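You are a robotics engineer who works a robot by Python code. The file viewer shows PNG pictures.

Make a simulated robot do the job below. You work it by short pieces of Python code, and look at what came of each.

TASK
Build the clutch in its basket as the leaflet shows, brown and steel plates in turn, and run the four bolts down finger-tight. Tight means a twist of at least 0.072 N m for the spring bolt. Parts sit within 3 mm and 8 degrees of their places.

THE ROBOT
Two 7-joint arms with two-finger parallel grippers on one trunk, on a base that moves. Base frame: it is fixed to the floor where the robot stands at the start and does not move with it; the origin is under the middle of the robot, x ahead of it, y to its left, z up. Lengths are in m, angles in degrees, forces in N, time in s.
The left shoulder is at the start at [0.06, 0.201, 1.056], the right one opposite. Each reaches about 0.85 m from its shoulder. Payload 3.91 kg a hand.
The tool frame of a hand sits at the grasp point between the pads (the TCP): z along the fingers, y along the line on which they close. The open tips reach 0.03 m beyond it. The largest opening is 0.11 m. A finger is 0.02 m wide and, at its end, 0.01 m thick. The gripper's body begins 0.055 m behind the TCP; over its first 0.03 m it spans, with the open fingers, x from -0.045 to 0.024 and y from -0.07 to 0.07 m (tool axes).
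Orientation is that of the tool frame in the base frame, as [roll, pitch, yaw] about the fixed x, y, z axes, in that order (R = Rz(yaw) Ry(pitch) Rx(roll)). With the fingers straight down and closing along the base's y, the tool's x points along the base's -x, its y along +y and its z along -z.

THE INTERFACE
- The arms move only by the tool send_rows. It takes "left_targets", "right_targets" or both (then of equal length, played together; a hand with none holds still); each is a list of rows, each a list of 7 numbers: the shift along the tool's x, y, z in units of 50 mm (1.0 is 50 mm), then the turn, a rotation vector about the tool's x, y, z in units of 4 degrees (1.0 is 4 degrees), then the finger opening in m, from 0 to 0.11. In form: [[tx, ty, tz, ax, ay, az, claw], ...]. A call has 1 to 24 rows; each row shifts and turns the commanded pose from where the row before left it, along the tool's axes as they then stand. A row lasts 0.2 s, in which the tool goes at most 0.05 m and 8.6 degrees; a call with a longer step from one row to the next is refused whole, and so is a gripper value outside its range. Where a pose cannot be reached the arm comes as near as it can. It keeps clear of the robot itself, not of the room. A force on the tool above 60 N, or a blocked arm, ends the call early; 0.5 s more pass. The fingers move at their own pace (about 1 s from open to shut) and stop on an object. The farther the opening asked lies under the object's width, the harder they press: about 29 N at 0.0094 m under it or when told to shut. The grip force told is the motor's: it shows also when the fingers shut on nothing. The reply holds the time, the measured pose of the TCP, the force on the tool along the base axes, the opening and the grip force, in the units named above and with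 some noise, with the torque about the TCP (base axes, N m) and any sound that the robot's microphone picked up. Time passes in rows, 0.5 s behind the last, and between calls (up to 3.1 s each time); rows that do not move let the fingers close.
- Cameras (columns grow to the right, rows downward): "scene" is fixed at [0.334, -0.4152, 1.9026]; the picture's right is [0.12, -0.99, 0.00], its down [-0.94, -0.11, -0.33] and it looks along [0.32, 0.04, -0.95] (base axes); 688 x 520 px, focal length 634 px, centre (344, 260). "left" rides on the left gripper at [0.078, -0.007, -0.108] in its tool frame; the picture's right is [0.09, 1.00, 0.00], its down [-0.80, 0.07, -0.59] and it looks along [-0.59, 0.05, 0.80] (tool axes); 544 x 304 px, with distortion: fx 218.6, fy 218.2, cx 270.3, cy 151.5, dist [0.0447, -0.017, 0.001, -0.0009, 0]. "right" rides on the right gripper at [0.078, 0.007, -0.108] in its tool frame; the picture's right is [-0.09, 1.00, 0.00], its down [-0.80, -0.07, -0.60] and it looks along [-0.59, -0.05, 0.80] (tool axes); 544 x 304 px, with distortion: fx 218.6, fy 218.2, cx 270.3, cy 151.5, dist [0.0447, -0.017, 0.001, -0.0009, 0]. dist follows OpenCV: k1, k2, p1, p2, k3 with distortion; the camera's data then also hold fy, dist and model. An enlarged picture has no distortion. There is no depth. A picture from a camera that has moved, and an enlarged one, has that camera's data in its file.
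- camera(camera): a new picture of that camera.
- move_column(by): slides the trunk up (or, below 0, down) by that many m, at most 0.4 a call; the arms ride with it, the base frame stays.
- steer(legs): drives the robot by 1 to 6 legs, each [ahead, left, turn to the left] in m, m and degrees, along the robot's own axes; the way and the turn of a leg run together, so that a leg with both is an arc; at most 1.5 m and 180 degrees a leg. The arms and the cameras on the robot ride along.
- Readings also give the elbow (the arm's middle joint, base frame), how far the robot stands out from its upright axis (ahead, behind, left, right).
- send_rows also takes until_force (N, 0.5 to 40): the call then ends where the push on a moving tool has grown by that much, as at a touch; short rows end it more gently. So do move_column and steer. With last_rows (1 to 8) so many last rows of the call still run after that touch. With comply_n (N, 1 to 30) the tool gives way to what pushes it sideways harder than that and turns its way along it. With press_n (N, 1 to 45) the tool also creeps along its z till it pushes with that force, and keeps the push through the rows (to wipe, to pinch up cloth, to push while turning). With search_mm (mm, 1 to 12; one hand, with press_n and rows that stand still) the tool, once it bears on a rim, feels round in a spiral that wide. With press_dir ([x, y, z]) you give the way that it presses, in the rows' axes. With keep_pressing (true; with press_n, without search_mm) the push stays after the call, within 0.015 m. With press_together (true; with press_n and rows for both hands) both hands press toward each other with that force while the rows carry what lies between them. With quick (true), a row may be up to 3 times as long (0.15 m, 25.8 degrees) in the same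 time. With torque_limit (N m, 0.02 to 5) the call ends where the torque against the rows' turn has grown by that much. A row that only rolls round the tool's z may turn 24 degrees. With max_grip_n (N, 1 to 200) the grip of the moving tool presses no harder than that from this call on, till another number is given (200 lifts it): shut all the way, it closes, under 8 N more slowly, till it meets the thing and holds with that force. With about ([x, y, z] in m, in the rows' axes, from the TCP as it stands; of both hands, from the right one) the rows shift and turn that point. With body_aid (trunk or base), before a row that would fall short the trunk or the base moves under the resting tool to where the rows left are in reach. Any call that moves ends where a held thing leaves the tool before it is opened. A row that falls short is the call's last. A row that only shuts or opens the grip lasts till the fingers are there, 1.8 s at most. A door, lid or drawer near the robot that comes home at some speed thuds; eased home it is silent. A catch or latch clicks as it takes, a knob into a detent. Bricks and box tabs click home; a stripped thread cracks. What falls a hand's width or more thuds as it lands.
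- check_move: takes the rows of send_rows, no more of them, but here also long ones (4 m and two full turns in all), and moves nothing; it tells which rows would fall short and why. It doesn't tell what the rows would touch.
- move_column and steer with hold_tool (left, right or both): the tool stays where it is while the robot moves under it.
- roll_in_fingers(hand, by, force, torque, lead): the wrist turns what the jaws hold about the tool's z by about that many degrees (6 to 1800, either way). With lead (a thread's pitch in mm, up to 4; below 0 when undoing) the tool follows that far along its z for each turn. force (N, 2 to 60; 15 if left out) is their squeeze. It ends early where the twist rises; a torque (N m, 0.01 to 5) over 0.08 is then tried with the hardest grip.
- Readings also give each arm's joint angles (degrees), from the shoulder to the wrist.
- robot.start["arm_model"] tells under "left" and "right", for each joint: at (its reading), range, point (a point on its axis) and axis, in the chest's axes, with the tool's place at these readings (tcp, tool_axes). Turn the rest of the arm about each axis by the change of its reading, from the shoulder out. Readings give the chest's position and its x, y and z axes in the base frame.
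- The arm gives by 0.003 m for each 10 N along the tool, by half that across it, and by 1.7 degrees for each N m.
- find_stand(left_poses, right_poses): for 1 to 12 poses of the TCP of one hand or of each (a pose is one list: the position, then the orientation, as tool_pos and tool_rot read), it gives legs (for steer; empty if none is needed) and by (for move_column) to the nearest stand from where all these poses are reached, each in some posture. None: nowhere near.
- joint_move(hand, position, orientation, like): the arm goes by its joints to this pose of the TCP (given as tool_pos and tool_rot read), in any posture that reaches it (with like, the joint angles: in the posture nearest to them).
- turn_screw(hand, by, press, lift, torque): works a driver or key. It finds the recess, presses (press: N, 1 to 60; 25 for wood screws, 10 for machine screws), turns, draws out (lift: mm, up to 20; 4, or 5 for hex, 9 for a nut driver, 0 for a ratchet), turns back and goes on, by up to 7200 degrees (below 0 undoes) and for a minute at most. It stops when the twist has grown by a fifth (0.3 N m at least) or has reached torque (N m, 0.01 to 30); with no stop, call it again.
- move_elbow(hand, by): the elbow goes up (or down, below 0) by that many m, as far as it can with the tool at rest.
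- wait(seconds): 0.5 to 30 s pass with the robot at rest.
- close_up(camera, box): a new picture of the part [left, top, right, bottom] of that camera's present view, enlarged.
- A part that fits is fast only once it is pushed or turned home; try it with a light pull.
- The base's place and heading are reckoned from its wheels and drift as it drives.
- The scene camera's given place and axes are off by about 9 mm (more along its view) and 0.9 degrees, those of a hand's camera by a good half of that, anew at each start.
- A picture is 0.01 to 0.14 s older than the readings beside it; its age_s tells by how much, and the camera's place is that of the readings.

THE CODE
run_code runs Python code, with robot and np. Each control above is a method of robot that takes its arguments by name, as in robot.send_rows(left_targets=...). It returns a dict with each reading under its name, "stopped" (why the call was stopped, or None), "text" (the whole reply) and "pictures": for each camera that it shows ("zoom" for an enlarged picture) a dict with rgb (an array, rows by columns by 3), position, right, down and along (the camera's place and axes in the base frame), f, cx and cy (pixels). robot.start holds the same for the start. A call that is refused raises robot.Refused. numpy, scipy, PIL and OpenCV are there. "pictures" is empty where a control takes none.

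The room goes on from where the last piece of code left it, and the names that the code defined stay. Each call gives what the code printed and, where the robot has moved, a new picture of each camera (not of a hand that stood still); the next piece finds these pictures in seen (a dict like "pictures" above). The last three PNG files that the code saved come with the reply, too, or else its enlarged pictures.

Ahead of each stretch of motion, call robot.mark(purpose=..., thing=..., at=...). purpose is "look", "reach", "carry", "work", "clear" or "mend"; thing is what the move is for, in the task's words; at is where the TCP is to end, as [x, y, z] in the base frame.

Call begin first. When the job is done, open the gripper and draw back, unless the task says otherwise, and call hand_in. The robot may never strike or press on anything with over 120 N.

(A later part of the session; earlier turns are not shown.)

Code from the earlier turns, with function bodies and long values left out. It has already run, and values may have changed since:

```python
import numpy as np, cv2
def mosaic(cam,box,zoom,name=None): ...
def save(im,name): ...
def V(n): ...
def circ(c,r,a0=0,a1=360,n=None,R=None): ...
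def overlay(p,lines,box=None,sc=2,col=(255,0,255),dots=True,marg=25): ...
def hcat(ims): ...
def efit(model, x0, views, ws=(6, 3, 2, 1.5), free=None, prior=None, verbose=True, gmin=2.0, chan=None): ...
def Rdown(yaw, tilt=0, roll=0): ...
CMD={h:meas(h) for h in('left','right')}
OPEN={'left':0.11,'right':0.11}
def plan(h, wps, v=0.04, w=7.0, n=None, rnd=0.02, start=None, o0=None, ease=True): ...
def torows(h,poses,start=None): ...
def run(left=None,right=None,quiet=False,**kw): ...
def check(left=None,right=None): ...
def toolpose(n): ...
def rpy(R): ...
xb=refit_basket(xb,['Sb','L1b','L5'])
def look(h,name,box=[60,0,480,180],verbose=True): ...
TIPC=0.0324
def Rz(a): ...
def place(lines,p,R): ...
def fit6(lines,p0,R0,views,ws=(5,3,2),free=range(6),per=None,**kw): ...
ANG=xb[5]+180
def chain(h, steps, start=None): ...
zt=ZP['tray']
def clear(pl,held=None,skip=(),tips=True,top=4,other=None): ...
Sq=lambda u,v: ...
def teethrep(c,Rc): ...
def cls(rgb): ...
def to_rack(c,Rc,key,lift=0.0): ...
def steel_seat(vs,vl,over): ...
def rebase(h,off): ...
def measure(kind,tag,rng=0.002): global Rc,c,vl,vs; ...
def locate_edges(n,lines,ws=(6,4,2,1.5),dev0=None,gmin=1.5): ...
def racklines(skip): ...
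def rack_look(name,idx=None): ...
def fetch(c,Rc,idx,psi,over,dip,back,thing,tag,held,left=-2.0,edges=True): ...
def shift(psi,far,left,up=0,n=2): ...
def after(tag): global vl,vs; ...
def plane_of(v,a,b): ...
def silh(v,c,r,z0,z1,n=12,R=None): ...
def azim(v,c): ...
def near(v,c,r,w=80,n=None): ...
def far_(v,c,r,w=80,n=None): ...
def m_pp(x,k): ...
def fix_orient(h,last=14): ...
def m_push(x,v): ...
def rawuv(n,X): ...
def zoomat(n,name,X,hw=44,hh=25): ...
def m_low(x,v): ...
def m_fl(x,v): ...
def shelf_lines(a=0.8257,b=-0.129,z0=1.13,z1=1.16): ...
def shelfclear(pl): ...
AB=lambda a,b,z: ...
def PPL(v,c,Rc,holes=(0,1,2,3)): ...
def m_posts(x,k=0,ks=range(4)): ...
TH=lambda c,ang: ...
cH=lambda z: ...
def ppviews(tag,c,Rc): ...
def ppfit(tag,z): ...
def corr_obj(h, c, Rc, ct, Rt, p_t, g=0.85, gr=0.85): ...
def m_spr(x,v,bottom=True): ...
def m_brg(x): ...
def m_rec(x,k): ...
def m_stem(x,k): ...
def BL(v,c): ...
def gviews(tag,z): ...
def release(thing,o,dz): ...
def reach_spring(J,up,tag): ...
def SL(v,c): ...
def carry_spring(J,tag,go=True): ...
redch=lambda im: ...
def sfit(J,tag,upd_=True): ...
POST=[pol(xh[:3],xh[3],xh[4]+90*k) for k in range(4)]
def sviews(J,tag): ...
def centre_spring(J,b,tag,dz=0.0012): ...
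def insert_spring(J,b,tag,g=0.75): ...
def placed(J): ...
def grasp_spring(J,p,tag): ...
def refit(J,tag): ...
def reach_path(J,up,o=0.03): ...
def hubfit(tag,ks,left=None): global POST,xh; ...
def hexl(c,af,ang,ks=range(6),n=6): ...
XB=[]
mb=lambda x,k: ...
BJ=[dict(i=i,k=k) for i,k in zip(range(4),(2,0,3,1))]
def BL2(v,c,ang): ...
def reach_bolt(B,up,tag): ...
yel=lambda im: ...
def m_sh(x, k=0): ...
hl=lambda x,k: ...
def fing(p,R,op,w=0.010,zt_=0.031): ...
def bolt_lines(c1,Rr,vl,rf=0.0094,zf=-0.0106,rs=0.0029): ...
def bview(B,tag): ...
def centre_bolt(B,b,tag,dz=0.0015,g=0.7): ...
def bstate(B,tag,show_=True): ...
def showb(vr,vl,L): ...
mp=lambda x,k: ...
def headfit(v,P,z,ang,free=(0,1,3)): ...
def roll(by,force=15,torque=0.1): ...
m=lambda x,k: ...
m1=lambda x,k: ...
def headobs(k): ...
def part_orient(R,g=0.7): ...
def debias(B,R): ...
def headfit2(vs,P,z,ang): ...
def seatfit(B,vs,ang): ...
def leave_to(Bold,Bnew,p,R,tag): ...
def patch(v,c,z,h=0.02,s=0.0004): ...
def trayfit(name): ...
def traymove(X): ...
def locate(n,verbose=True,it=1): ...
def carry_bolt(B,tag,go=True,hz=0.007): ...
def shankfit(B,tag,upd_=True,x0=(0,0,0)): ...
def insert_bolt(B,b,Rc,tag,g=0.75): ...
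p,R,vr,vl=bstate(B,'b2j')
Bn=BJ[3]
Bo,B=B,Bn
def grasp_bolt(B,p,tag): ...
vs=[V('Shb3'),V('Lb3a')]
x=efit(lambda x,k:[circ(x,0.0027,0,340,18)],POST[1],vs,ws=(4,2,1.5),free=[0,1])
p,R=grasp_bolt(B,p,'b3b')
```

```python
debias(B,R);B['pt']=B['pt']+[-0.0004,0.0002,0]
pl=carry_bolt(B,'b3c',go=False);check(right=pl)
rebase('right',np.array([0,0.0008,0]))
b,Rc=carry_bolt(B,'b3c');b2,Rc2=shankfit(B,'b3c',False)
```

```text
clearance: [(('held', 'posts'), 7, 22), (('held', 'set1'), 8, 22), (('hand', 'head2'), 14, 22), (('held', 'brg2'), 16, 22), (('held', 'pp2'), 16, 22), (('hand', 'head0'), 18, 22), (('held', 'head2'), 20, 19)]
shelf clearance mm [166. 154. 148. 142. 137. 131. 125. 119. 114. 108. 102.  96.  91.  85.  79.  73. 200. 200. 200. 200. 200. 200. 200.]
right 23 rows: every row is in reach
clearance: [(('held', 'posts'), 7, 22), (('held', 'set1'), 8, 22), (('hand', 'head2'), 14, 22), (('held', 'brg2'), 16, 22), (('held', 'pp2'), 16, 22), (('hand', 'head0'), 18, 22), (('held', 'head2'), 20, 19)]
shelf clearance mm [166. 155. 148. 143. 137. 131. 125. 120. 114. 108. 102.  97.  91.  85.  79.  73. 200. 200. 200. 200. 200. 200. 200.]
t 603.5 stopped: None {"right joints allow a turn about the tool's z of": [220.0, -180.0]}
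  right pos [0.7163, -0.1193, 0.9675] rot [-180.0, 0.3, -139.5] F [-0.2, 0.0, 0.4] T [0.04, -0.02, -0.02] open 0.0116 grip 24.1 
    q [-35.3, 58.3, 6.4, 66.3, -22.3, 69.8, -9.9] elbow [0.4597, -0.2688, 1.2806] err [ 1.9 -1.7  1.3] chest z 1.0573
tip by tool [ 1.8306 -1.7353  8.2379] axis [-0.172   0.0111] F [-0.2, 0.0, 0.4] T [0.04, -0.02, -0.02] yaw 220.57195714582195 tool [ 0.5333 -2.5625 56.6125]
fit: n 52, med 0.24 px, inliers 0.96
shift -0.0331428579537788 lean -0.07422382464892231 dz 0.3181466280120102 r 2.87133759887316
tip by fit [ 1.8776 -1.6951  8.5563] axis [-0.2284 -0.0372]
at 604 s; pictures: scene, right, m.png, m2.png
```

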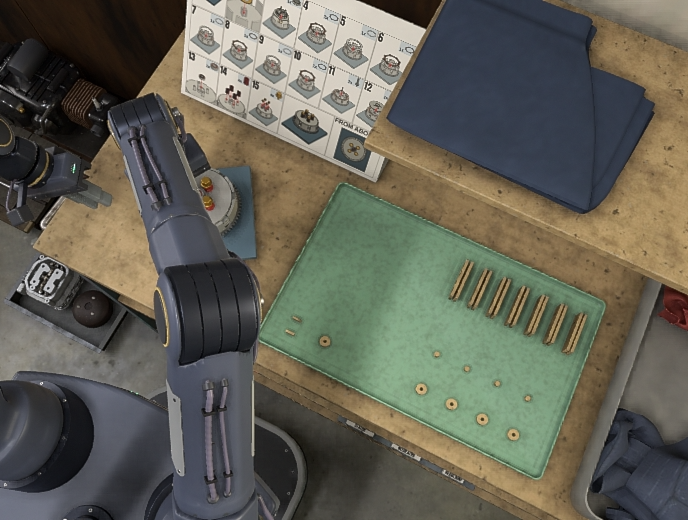

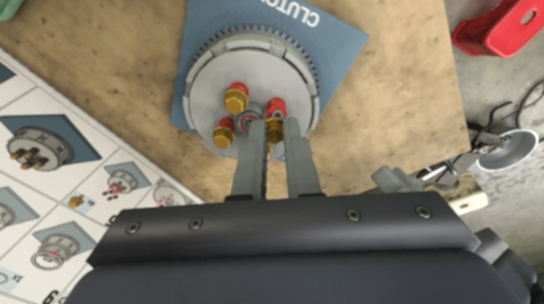

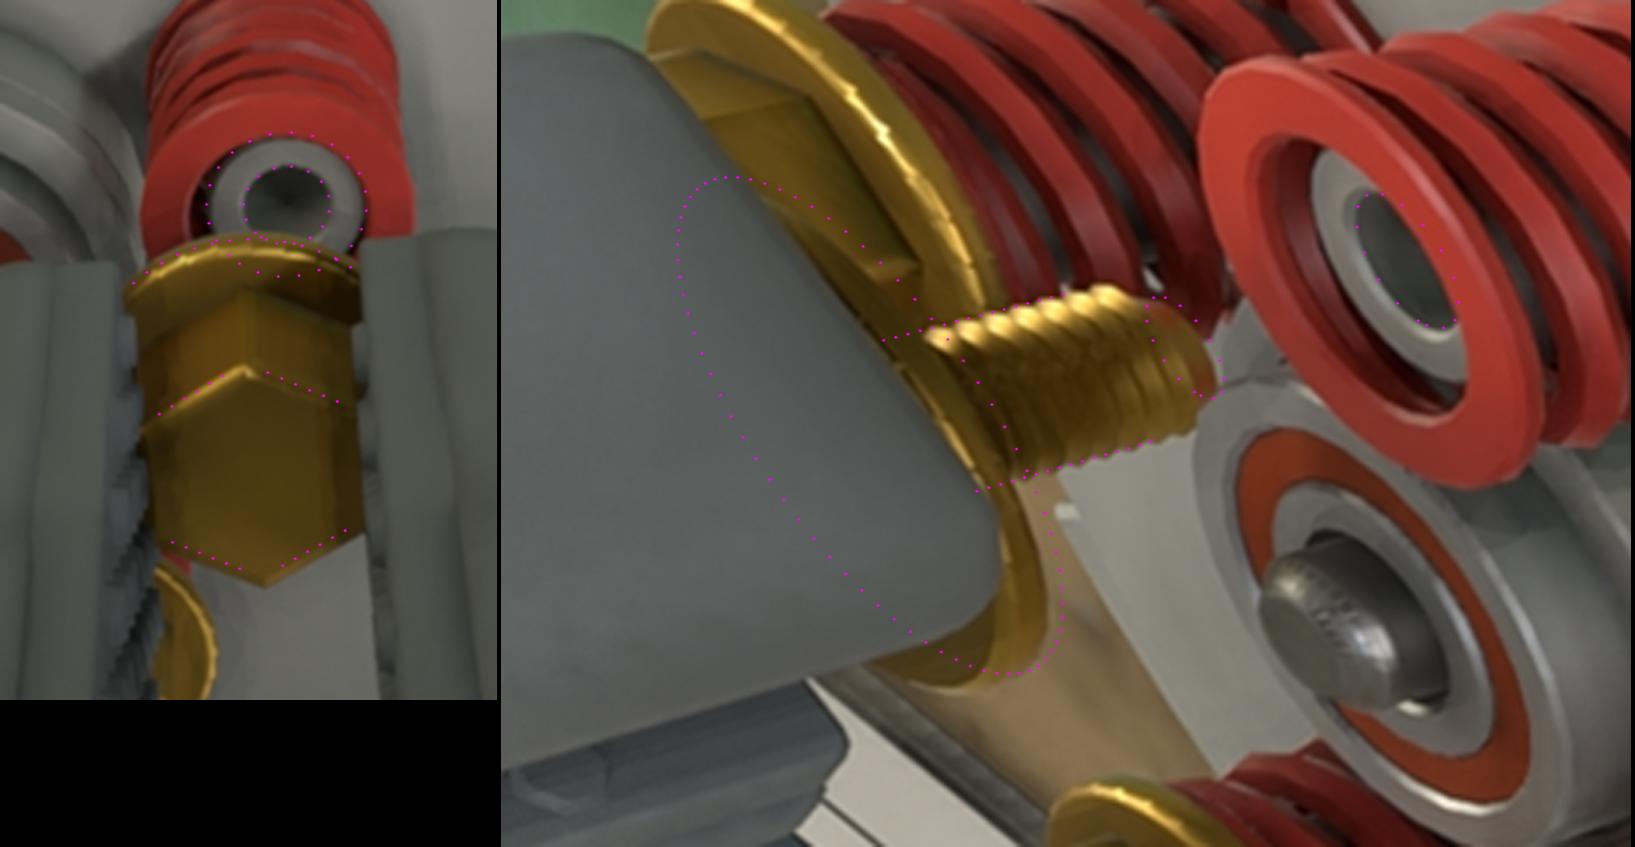

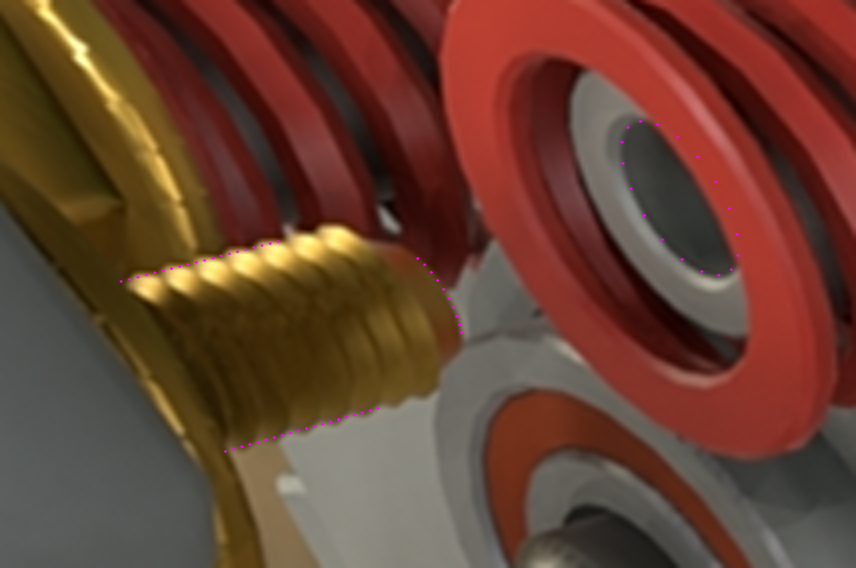

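```python
b,Rc=shankfit(B,'b3c',True);b,Rc=centre_bolt(B,b,'b3d',dz=0.002,g=0.75)
```

```text
fit: n 52, med 0.24 px, inliers 0.96
shift -0.0331428579537788 lean -0.07422382464892231 dz 0.3181466280120102 r 2.87133759887316
tip by fit [ 1.8776 -1.6951  8.5563] axis [-0.2284 -0.0372]
in hand [-1.4058 -0.1122 25.8625]
tip by tool [0.7254 0.3772 2.6514] axis [-0.1533 -0.0019] F [0.4, 0.1, -0.5] T [0.03, 0.01, -0.01] yaw 220.58233913502656 tool [-0.5558 -0.4609 50.7098]
at 604 s; pictures: scene, right, m2.png, m.png
```

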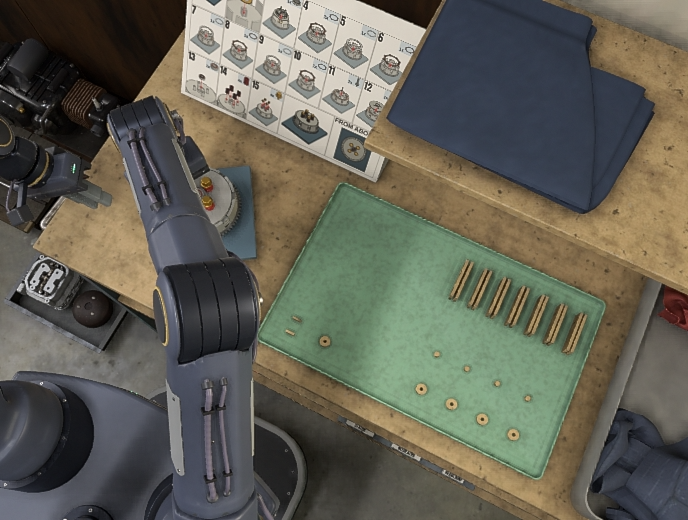

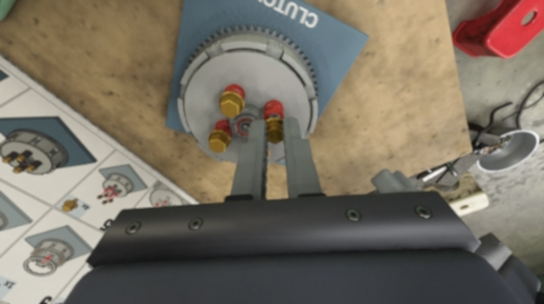

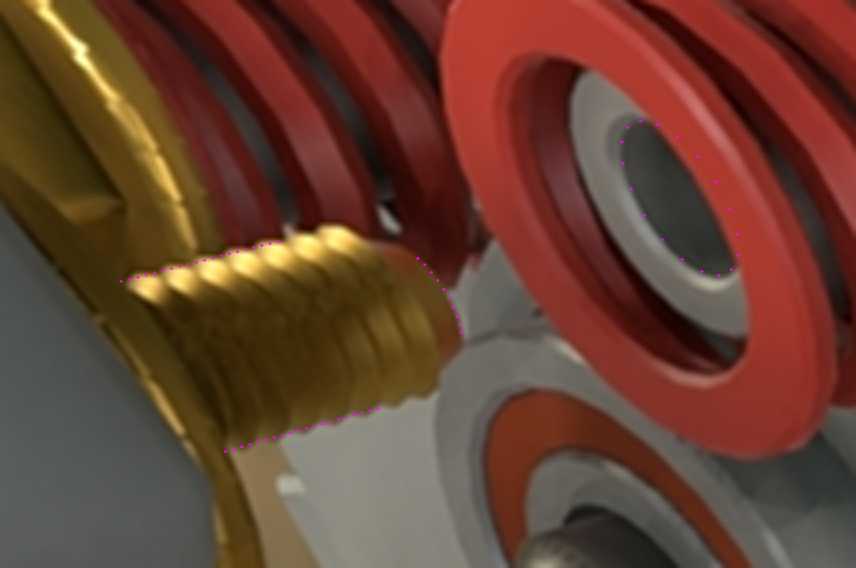

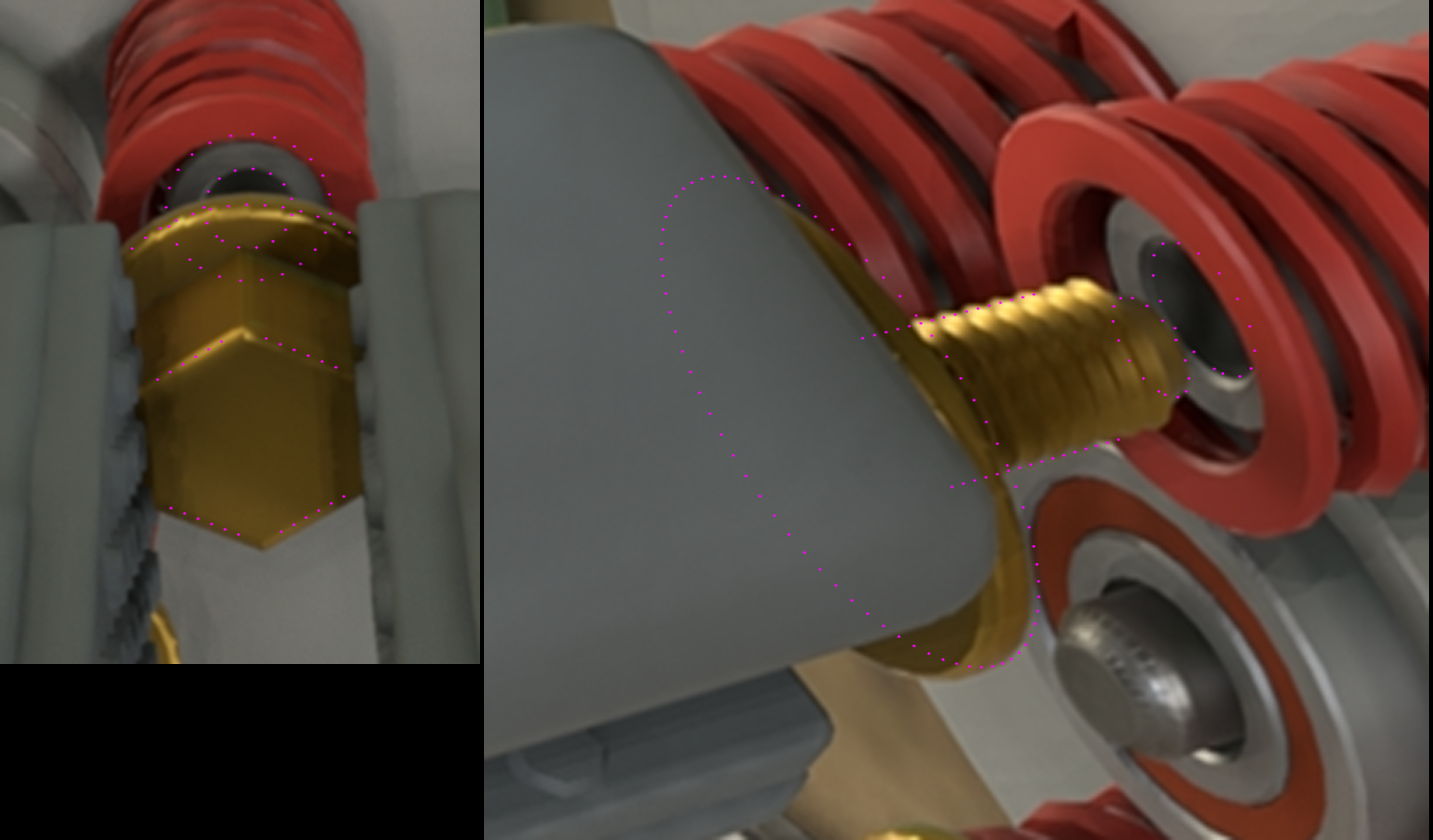

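```python
b,Rc=insert_bolt(B,b,Rc,'b3e')
```

```text
t 606.3 stopped: stopped in row 7 (right hand): the force on the tool changed by as much as was asked; the commanded pose now lies on the row's line, as far along as the tool got {"right joints allow a turn about the tool's z of": [220.0, -180.0], 'stopped in row 7 (right hand)': "the force on the tool changed by as much as was asked; the commanded pose now lies on the row's line, as far along as the tool got"}
  right pos [0.7155, -0.118, 0.9532] rot [-179.9, -0.1, -139.6] F [-1.5, -0.7, -0.2] T [-0.03, 0.04, 0.01] open 0.0116 grip 23.8 
    q [-35.3, 59.3, 6.2, 67.5, -22.6, 67.9, -9.4] elbow [0.4621, -0.2675, 1.2774] err [0. 0. 0.] chest z 1.0573
tip by tool [ 0.0341 -0.0174 -6.0195] axis [-0.1399  0.0586] F [-1.5, -0.7, -0.2] T [-0.03, 0.04, 0.01] yaw 220.53138489923833 tool [-1.2365 -0.8036 42.0401]
at 606 s; pictures: scene, right, m.png
```

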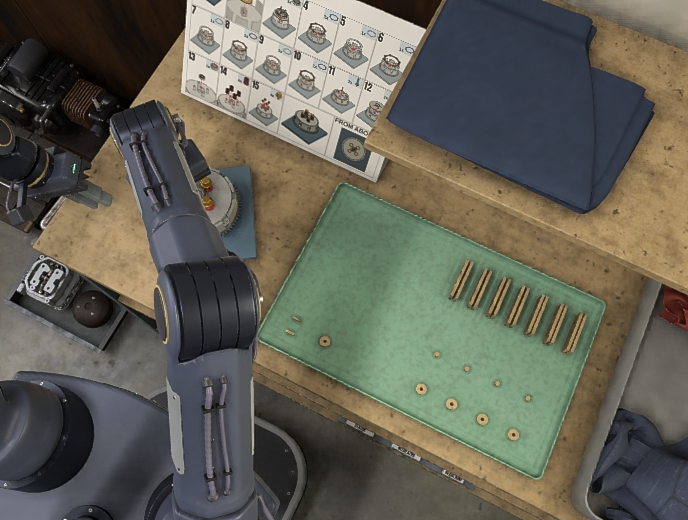

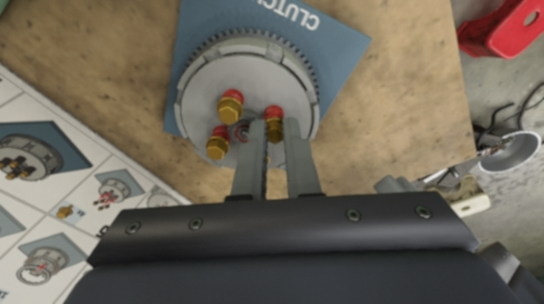

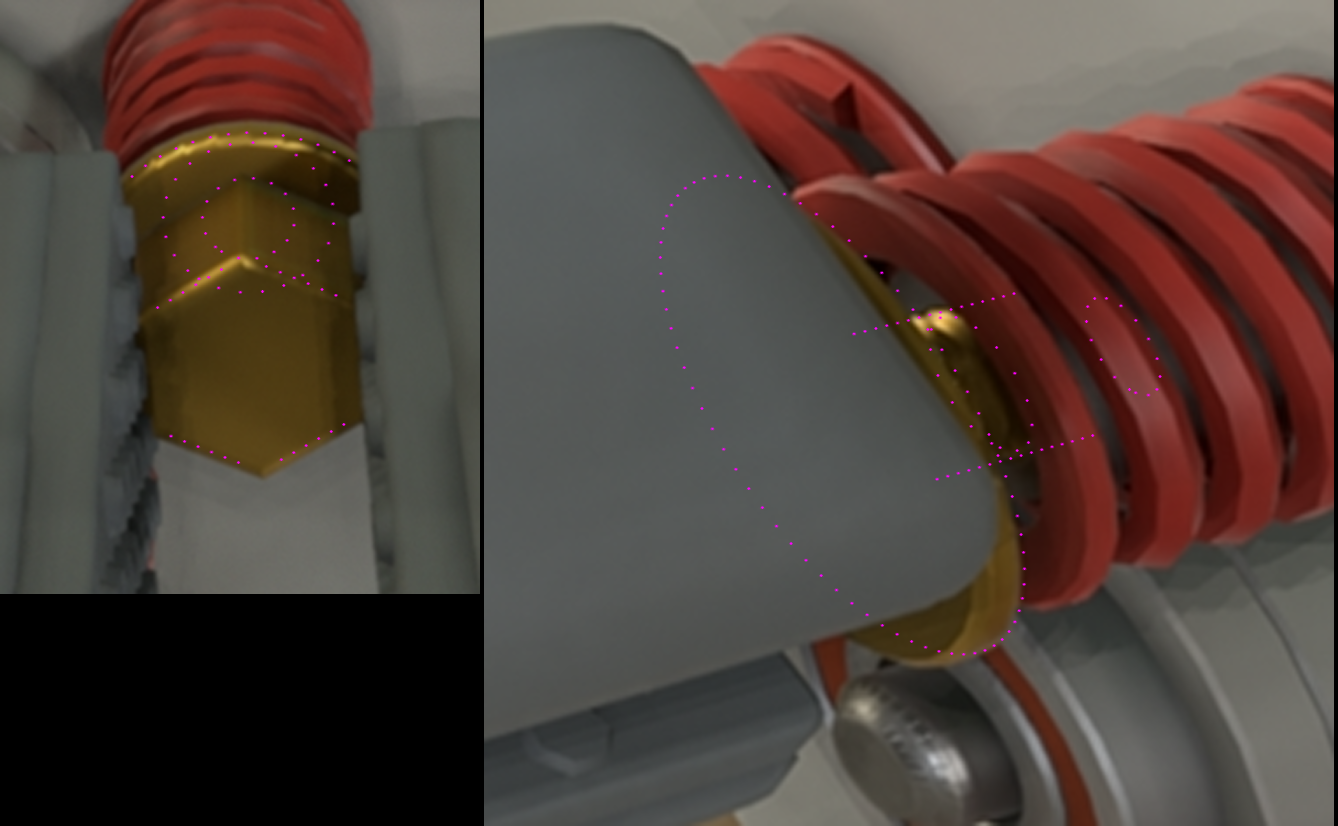

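```python
P=POST[B['k']];R_=CMD['right'][1];p0=CMD['right'][0]
robot.mark(purpose='work',thing='bolt',at=[float(x) for x in p0+[0.0006,0.0004,-0.003]])
r=run(right=[(p0,R_,0.017),(p0+[0.0006,0.00035,-0.0009],R_,0.017)],max_grip_n=200,quiet=True)
p,R,vr,vl=bstate(B,'b3g')
ok=np.linalg.norm((p-P)[:2]-0.0005*R[:2,0])<0.0012 and 0.0403<(p-P)[2]<0.043
print('ok',ok)
if ok:
    r=roll(720);p,R,vr,vl=bstate(B,'b3h');showb(vr,vl,[circ(P+[0,0,0.0039],0.0094,0,355,60),circ(P+[0,0,0.0145],0.007,0,355,40)])
```

```text
t 607.2 tool-post [-0.28 -0.45 41.35] rpy [-179.87    0.02 -139.46] F [-0.7, 0.0, -0.5] T [0.01, 0.01, -0.03] open 0.0174 q7 -9.4
ok True
stopped: None
['t: 673.3', 'right_tool_pos: [0.7126, -0.1188, 0.9498]', 'right_tool_rot: [-179.2, 0.6, 6.5]', 'right_force: [-0.4, 2.4, 0.4]', 'right_mean force: [-0.06, 0.77, -0.21]', 'right_wrist_torque: [0.07, -0.02, 0.03]', 'right_opening: 0.0392', 'right_grasp_force: 0.1', 'right_joint angles: [-65.9, 74.7, -60.7, 67.5, 43.2, 74.8, 167.7]', 'right_elbow: [0.4132, -0.0891, 1.2405]', 'fingers rolled: 659.0', 'strokes: 8']
t 673.3 tool-post [-2.31  0.   38.63] rpy [-179.15    0.72    6.45] F [-0.4, 2.4, 0.4] T [0.07, -0.02, 0.03] open 0.0392 q7 167.7
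at 673 s; pictures: scene, right, m.png
```

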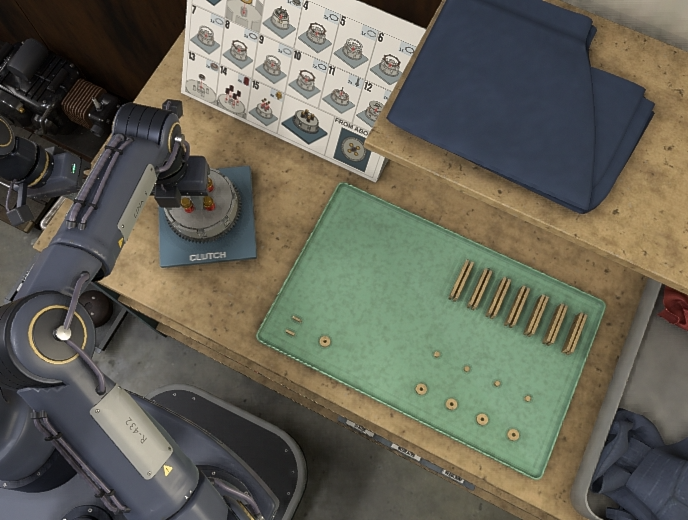

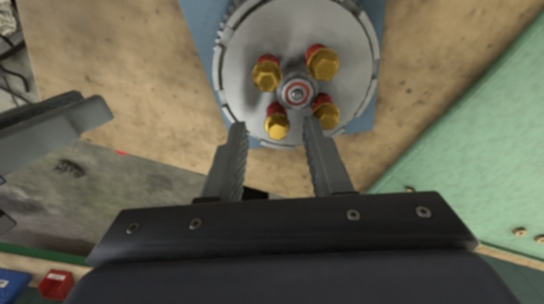

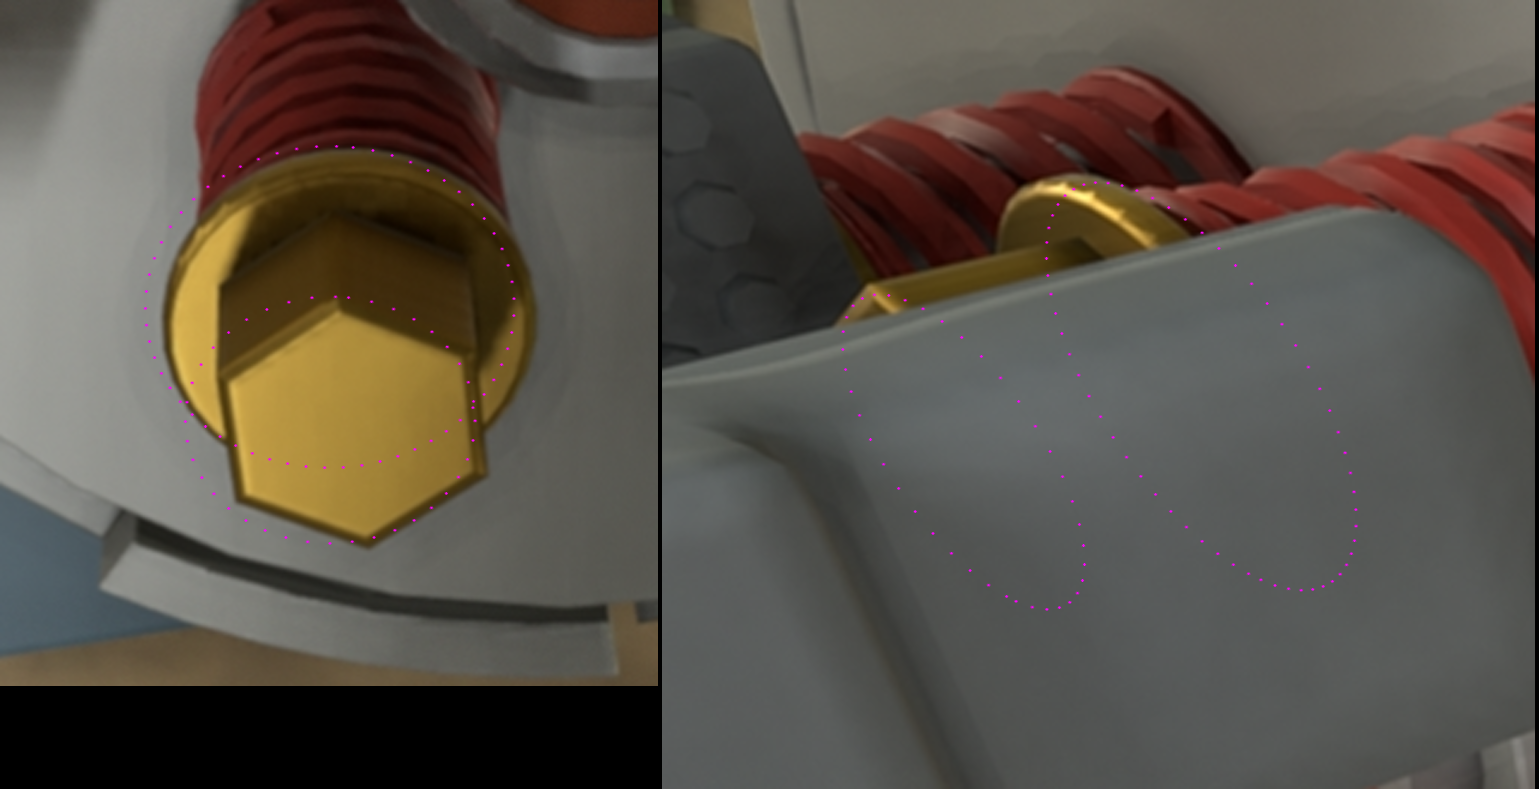

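```python
print(r['text'])
X=np.vstack([circ(cH(0.925),0.04),circ(cH(0.892),0.04)])
vr=zoomat('RPb3h','Rb3hh',X,10,10);vl=zoomat('LPb3h','Lb3hh',X,10,10)
L=[circ(POST[k]+[0,0,z],r_,0,355,40) for k in range(4) for z,r_ in((0.0018,0.0094),(0.0124,0.007))]
save(hcat([overlay(vr,L,sc=1.5,marg=60),overlay(vl,L,sc=1.3,marg=60)]),'m')
```

```text
t: 673.3
left_tool_pos: [0.7106, 0.0457, 0.9131]
left_tool_rot: [-155.1, -0.2, -175.1]
left_force: [-0.2, -0.9, 0.7]
left_mean force: [0.26, 0.26, 0.17]
left_wrist_torque: [0.0, 0.01, -0.02]
left_opening: 0.02
left_grasp_force: 0.0
left_joint angles: [17.2, 23.0, -4.4, 111.2, 13.0, 38.4, -8.5]
left_elbow: [0.5025, 0.1903, 1.3371]
right_tool_pos: [0.7126, -0.1188, 0.9498]
right_tool_rot: [-179.2, 0.6, 6.5]
right_force: [-0.4, 2.4, 0.4]
right_mean force: [-0.06, 0.77, -0.21]
right_wrist_torque: [0.07, -0.02, 0.03]
right_opening: 0.0392
right_grasp_force: 0.1
right_joint angles: [-65.9, 74.7, -60.7, 67.5, 43.2, 74.8, 167.7]
right_elbow: [0.4132, -0.0891, 1.2405]
trunk travel left (down, up): [-0.5, 0.09]
robot x, y, heading: [0.2199, -0.0747, -19.3]
stands out: [0.585, 0.287, 0.416, 0.294]
chest position: [0.2182, -0.0725, 1.0558]
chest axes: [[0.9449, -0.3273, -0.0017], [0.3273, 0.9449, -0.0017], [0.0022, 0.001, 1.0]]
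fingers rolled: 659.0
strokes: 8
at 673 s; pictures: m.png
```

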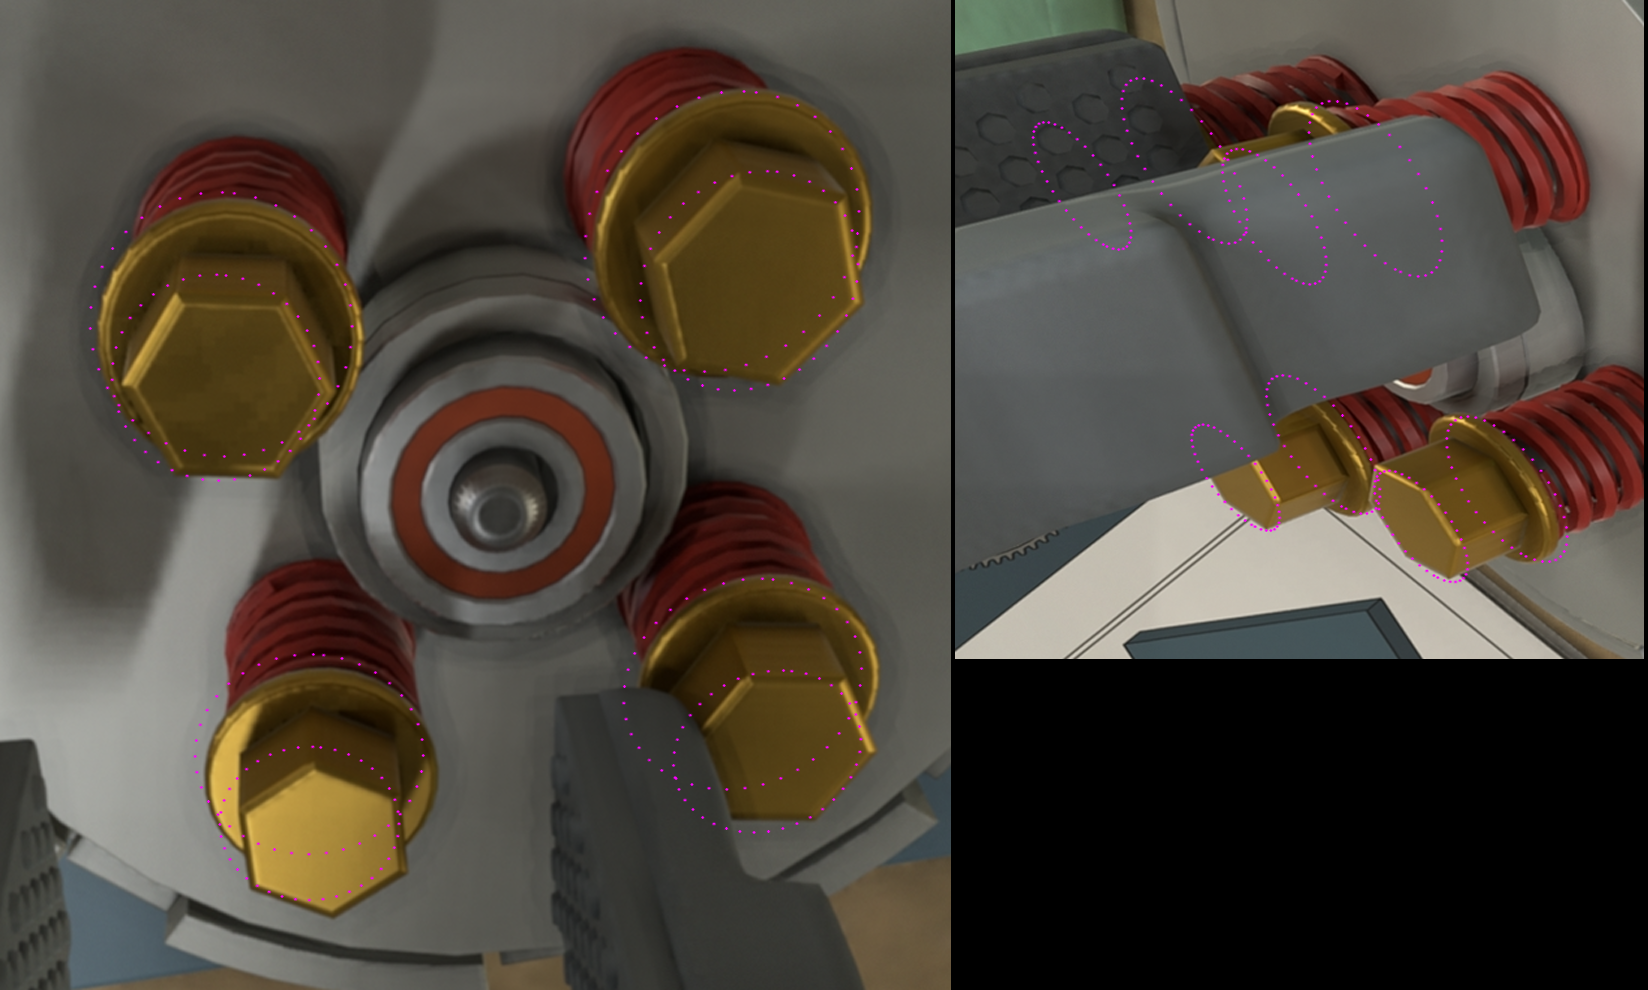

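```python
def hexfit(vs,P,z,ang,ks=None,free=None,verbose=False):
    # outer outline of the head's top; flange's near rim
    m=lambda x,k:hexl([x[0],x[1],x[2]],0.0121,x[3],ks=range(6) if ks is None else ks[k])+[near(vs[k],[x[0],x[1],x[2]-0.0106],0.0094,60,20)]
    x=efit(m,[P[0],P[1],z,ang],vs,ws=(8,4,2),free=free,verbose=verbose);return x,m
p,R=toolpose('RPb3h');ims=[]
for k,z,ang in((0,0.0124,59.5),(2,0.0124,60),(3,0.0124,50.6),(1,0.0146,36.5)):
    x,m=hexfit([vr],POST[k]+[-0.0003,-0.0005,0],POST[k][2]+z,ang,free=[0,1,3]);print(k,(x[:3]-POST[k])*1e3,x[3]);ims.append(overlay(vr,m(x,0),sc=2,marg=15))
    if k==1: xl=x
for k,ang in((0,59.5),(3,50.6)):
    x,m=hexfit([vr,vl],POST[k]+[-0.0003,-0.0005,0],POST[k][2]+0.0124,ang);print('two views',k,(x[:3]-POST[k])*1e3,x[3])
v=V('RPb3h');a=azim(v,xb[:3])
mb=lambda x,k:[circ([x[0],x[1],xb[2]],r_,ANG+45*j+9,ANG+45*j+36,12) for j in range(8) for r_ in(xb[4],)]
x=efit(mb,xb[:2],[v],ws=(5,3,2));print('basket moved',(x-xb[:2])*1e3)
ims2=overlay(v,mb(x,0),sc=1.6);a_=hcat(ims);W=max(a_.shape[1],ims2.shape[1])
save(np.vstack([np.pad(i,((0,0),(0,W-i.shape[1]),(0,0))) for i in(a_,ims2)]),'m')
```

```text
0 [-0.3241 -0.7569 12.4   ] -2819825.303533408
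2 [ 0.1492 -1.2435 12.4   ] 60.933896947501914
3 [-0.0842 -0.7335 12.4   ] 50.9919425575676
1 [-0.1123 -0.7028 14.6   ] 43.293882527345446
two views 0 [-0.2575 -0.9116 12.7107] 59.46834234614654
two views 3 [ 0.1188 -0.5263 12.2261] 45.43577211235958
fit: n 65, med 0.57 px, inliers 0.66
basket moved [ 0.0112 -0.0638]
at 673 s; pictures: m.png
```

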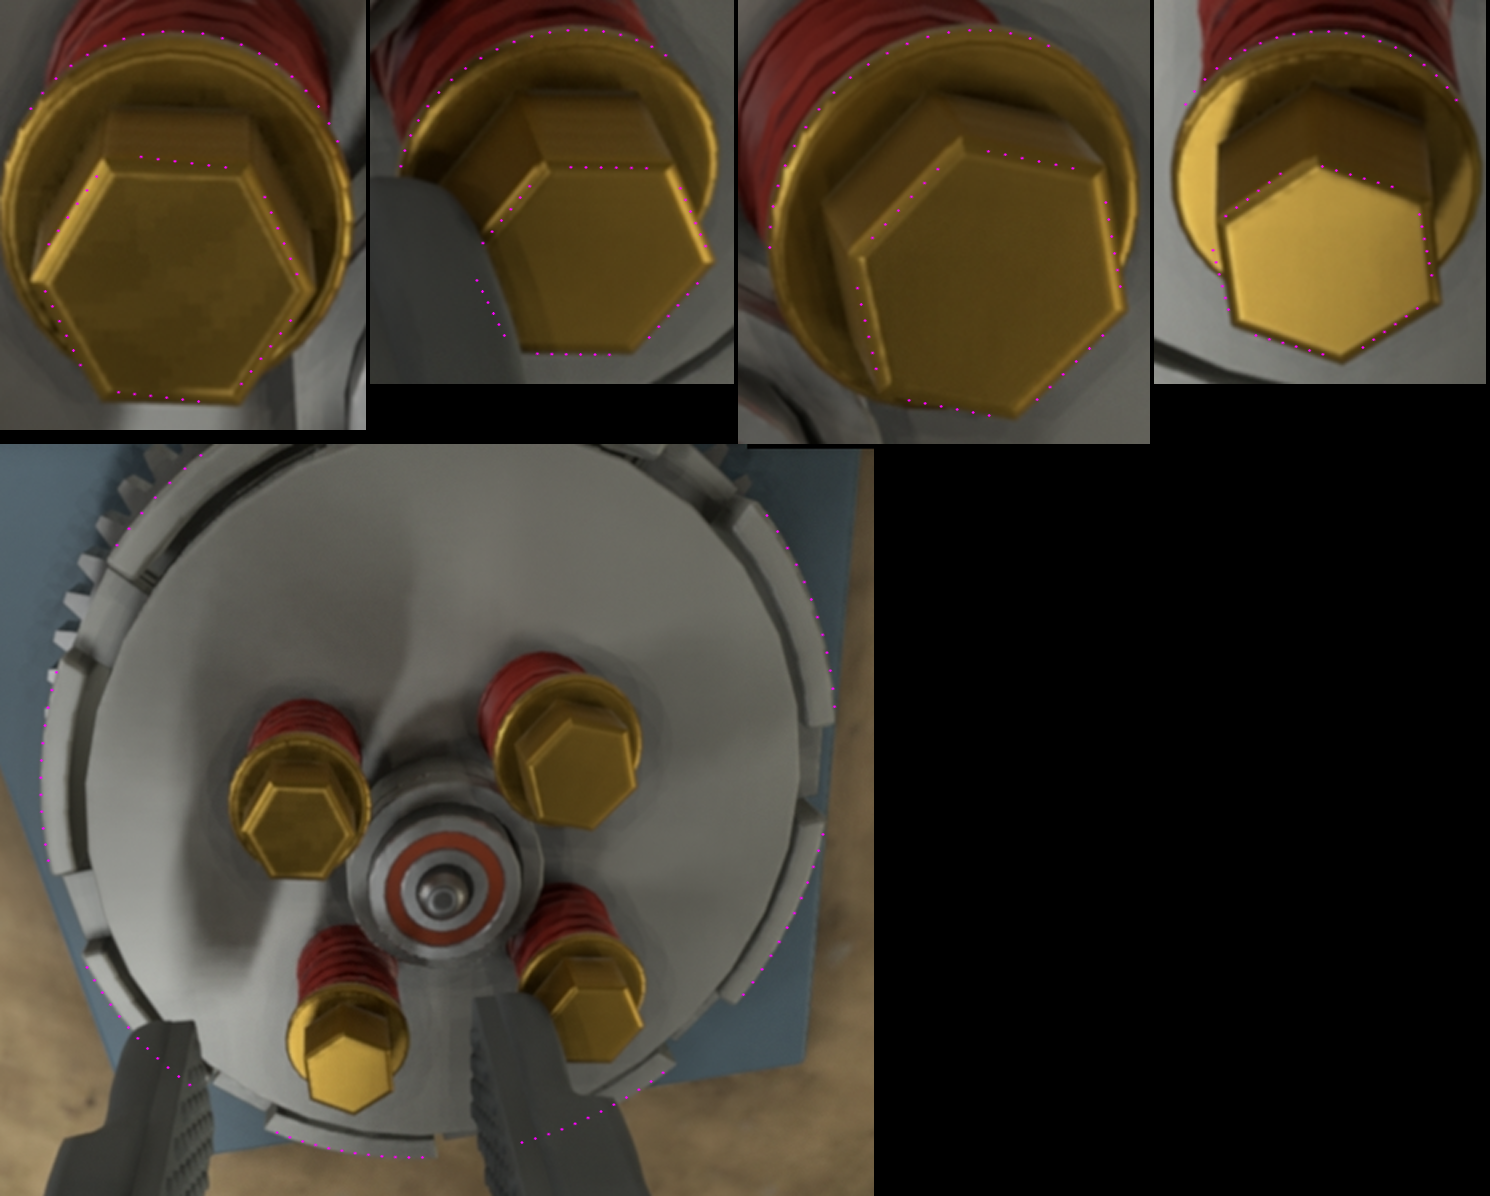

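```python
p,R=toolpose('RPb3h');CMD['right']=(p,R);OPEN['right']=0.0392;y0=rpy(R)[2]
axis=POST[1]+[-0.0001,-0.0006,0]
pt_=axis+0.00055*Rdown(y0)[:,0]+[0,0,0.0402]
pl=[(p,R,0.021)]*2+plan('right',[(pt_,Rdown(y0),0.021)],n=2,ease=False,o0=0.021)
PARK3=np.array([0.70,0.105,0.955]);CMD['left']=(toolpose('LPb3h')[0],CMD['left'][1])
pL=plan('left',[(PARK3,None,None)],n=4)
check(left=pL,right=pl)
robot.mark(purpose='mend',thing='bolt',at=[float(x) for x in pt_])
r=run(left=pL,right=pl)
p,R,vr,vl=bstate(B,'b3k')
x,m=hexfit([vr],axis,POST[1][2]+0.0146,39.5,free=[0,1,3]);print((x[:3]-POST[1])*1e3,x[3])
save(hcat([overlay(vr,m(x,0),sc=2.4,marg=90),overlay(vl,m(x,0),sc=3,marg=90)]),'m')
```

```text
left 4 rows: every row is in reach
right 4 rows: every row is in reach
t 675.3 stopped: None {"left joints allow a turn about the tool's z of": [170.0, -220.0], "right joints allow a turn about the tool's z of": [10.0, -360.0]}
  left pos [0.7015, 0.1008, 0.9559] rot [-155.1, -0.2, -175.1] F [0.2, 0.4, 0.8] T [0.0, 0.0, 0.01] open 0.02 grip 0.1 
    q [21.9, 14.7, -6.5, 109.9, 11.8, 48.7, -13.0] elbow [0.4625, 0.2048, 1.3517] err [ 1.5 -4.2  0.9] chest z 1.0558
  right pos [0.7152, -0.1183, 0.9506] rot [179.7, 0.0, 6.4] F [0.3, 0.2, -0.1] T [0.02, -0.01, -0.02] open 0.0213 grip 0.1 
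    q [-66.3, 74.9, -61.2, 67.3, 42.8, 74.3, 168.2] elbow [0.4138, -0.0904, 1.2435] err [-0.7 -1.  -0.4] chest z 1.0558
t 675.3 tool-post [ 0.07 -0.43 40.18] rpy [179.8   -0.03   6.43] F [0.3, 0.2, -0.1] T [0.02, -0.01, -0.02] open 0.0213 q7 168.2
[-0.0442 -0.4044 14.6   ] 37.53038891634313
at 675 s; pictures: scene, right, left, m.png
```

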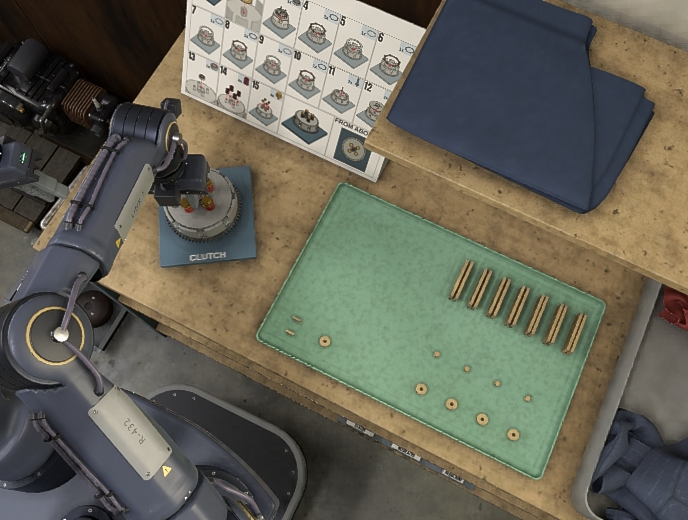

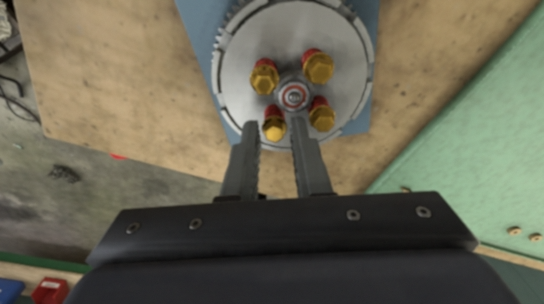

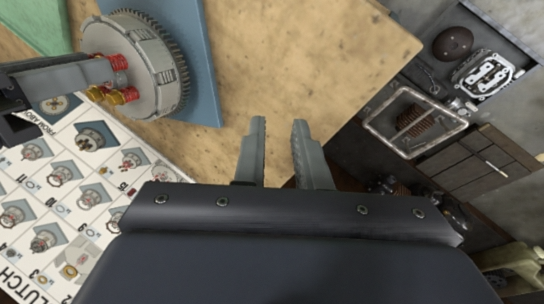

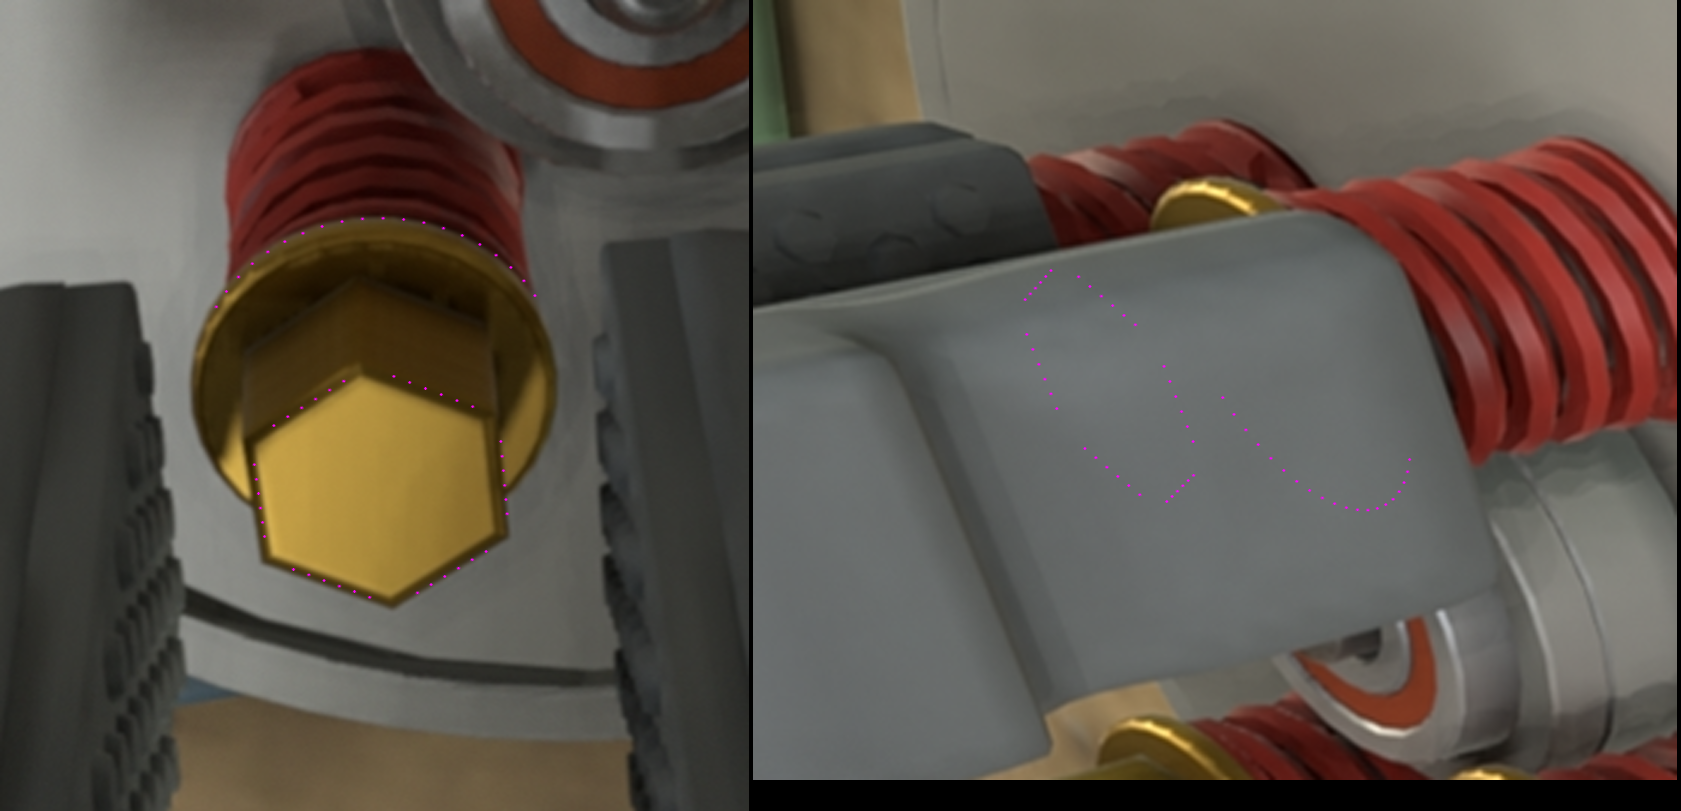

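```python
def rollrows(y1,o,step=18):
    p0,R0=CMD['right'];ya=YW[0];n=int(np.ceil(abs(y1-ya)/step))+1
    vel=np.minimum(np.minimum(np.arange(n)+0.8,n-np.arange(n)-0.4)/1.6,1.0);f=np.cumsum(vel)/vel.sum()
    return [(p0,Rz((y1-ya)*k)@R0,o) for k in f]
def yawof(R,near_): return near_+((rpy(R)[2]-near_+180)%360-180)
YW=[y0]
pl=rollrows(307.5,0.021,16);print(len(pl),robot.check_move(right_targets=torows('right',pl))['text'])
clear(pl,other='left',skip=['set1','posts'],top=6)
robot.mark(purpose='work',thing='bolt',at=[float(x) for x in CMD['right'][0]])
r=run(right=pl,until_force=6);YW[0]=307.5
p,R,vr,vl=bstate(B,'b3l')
x,m=hexfit([vr,vl],axis,POST[1][2]+0.0146,37.5,verbose=True);print((x[:3]-POST[1])*1e3,x[3])
save(hcat([overlay(vr,m(x,0),sc=2.4,marg=90),overlay(vl,m(x,1),sc=3,marg=90)]),'m')
```

```text
20 every row is in reach
clearance: [(('hand', 'head0'), 5, 4), (('hand', 'head2'), 5, 13), (('hand', 'set0'), 7, 4), (('hand', 'set2'), 7, 13), (('hand', 'push'), 9, 3), (('hand', 'brg2'), 11, 14)]
t 679.7 stopped: None {"right joints allow a turn about the tool's z of": [310.0, -90.0]}
  right pos [0.7162, -0.1197, 0.9507] rot [180.0, -0.2, -52.4] F [0.1, -0.4, -0.8] T [-0.03, 0.02, -0.02] open 0.0213 grip 0.1 
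    q [-37.3, 59.5, 2.2, 67.3, -19.3, 67.2, -98.5] elbow [0.4606, -0.2562, 1.2752] err [ 0.3 -2.4 -0.3] chest z 1.0559
t 679.7 tool-post [ 0.49 -1.79 39.54] rpy [179.9   -0.3  -52.33] F [0.1, -0.4, -0.8] T [-0.03, 0.02, -0.02] open 0.0213 q7 -98.5
fit: n 91, med 0.55 px, inliers 0.63
[ 0.0159  0.0345 14.5991] 38.55809690957762
at 680 s; pictures: scene, right, m.png
```

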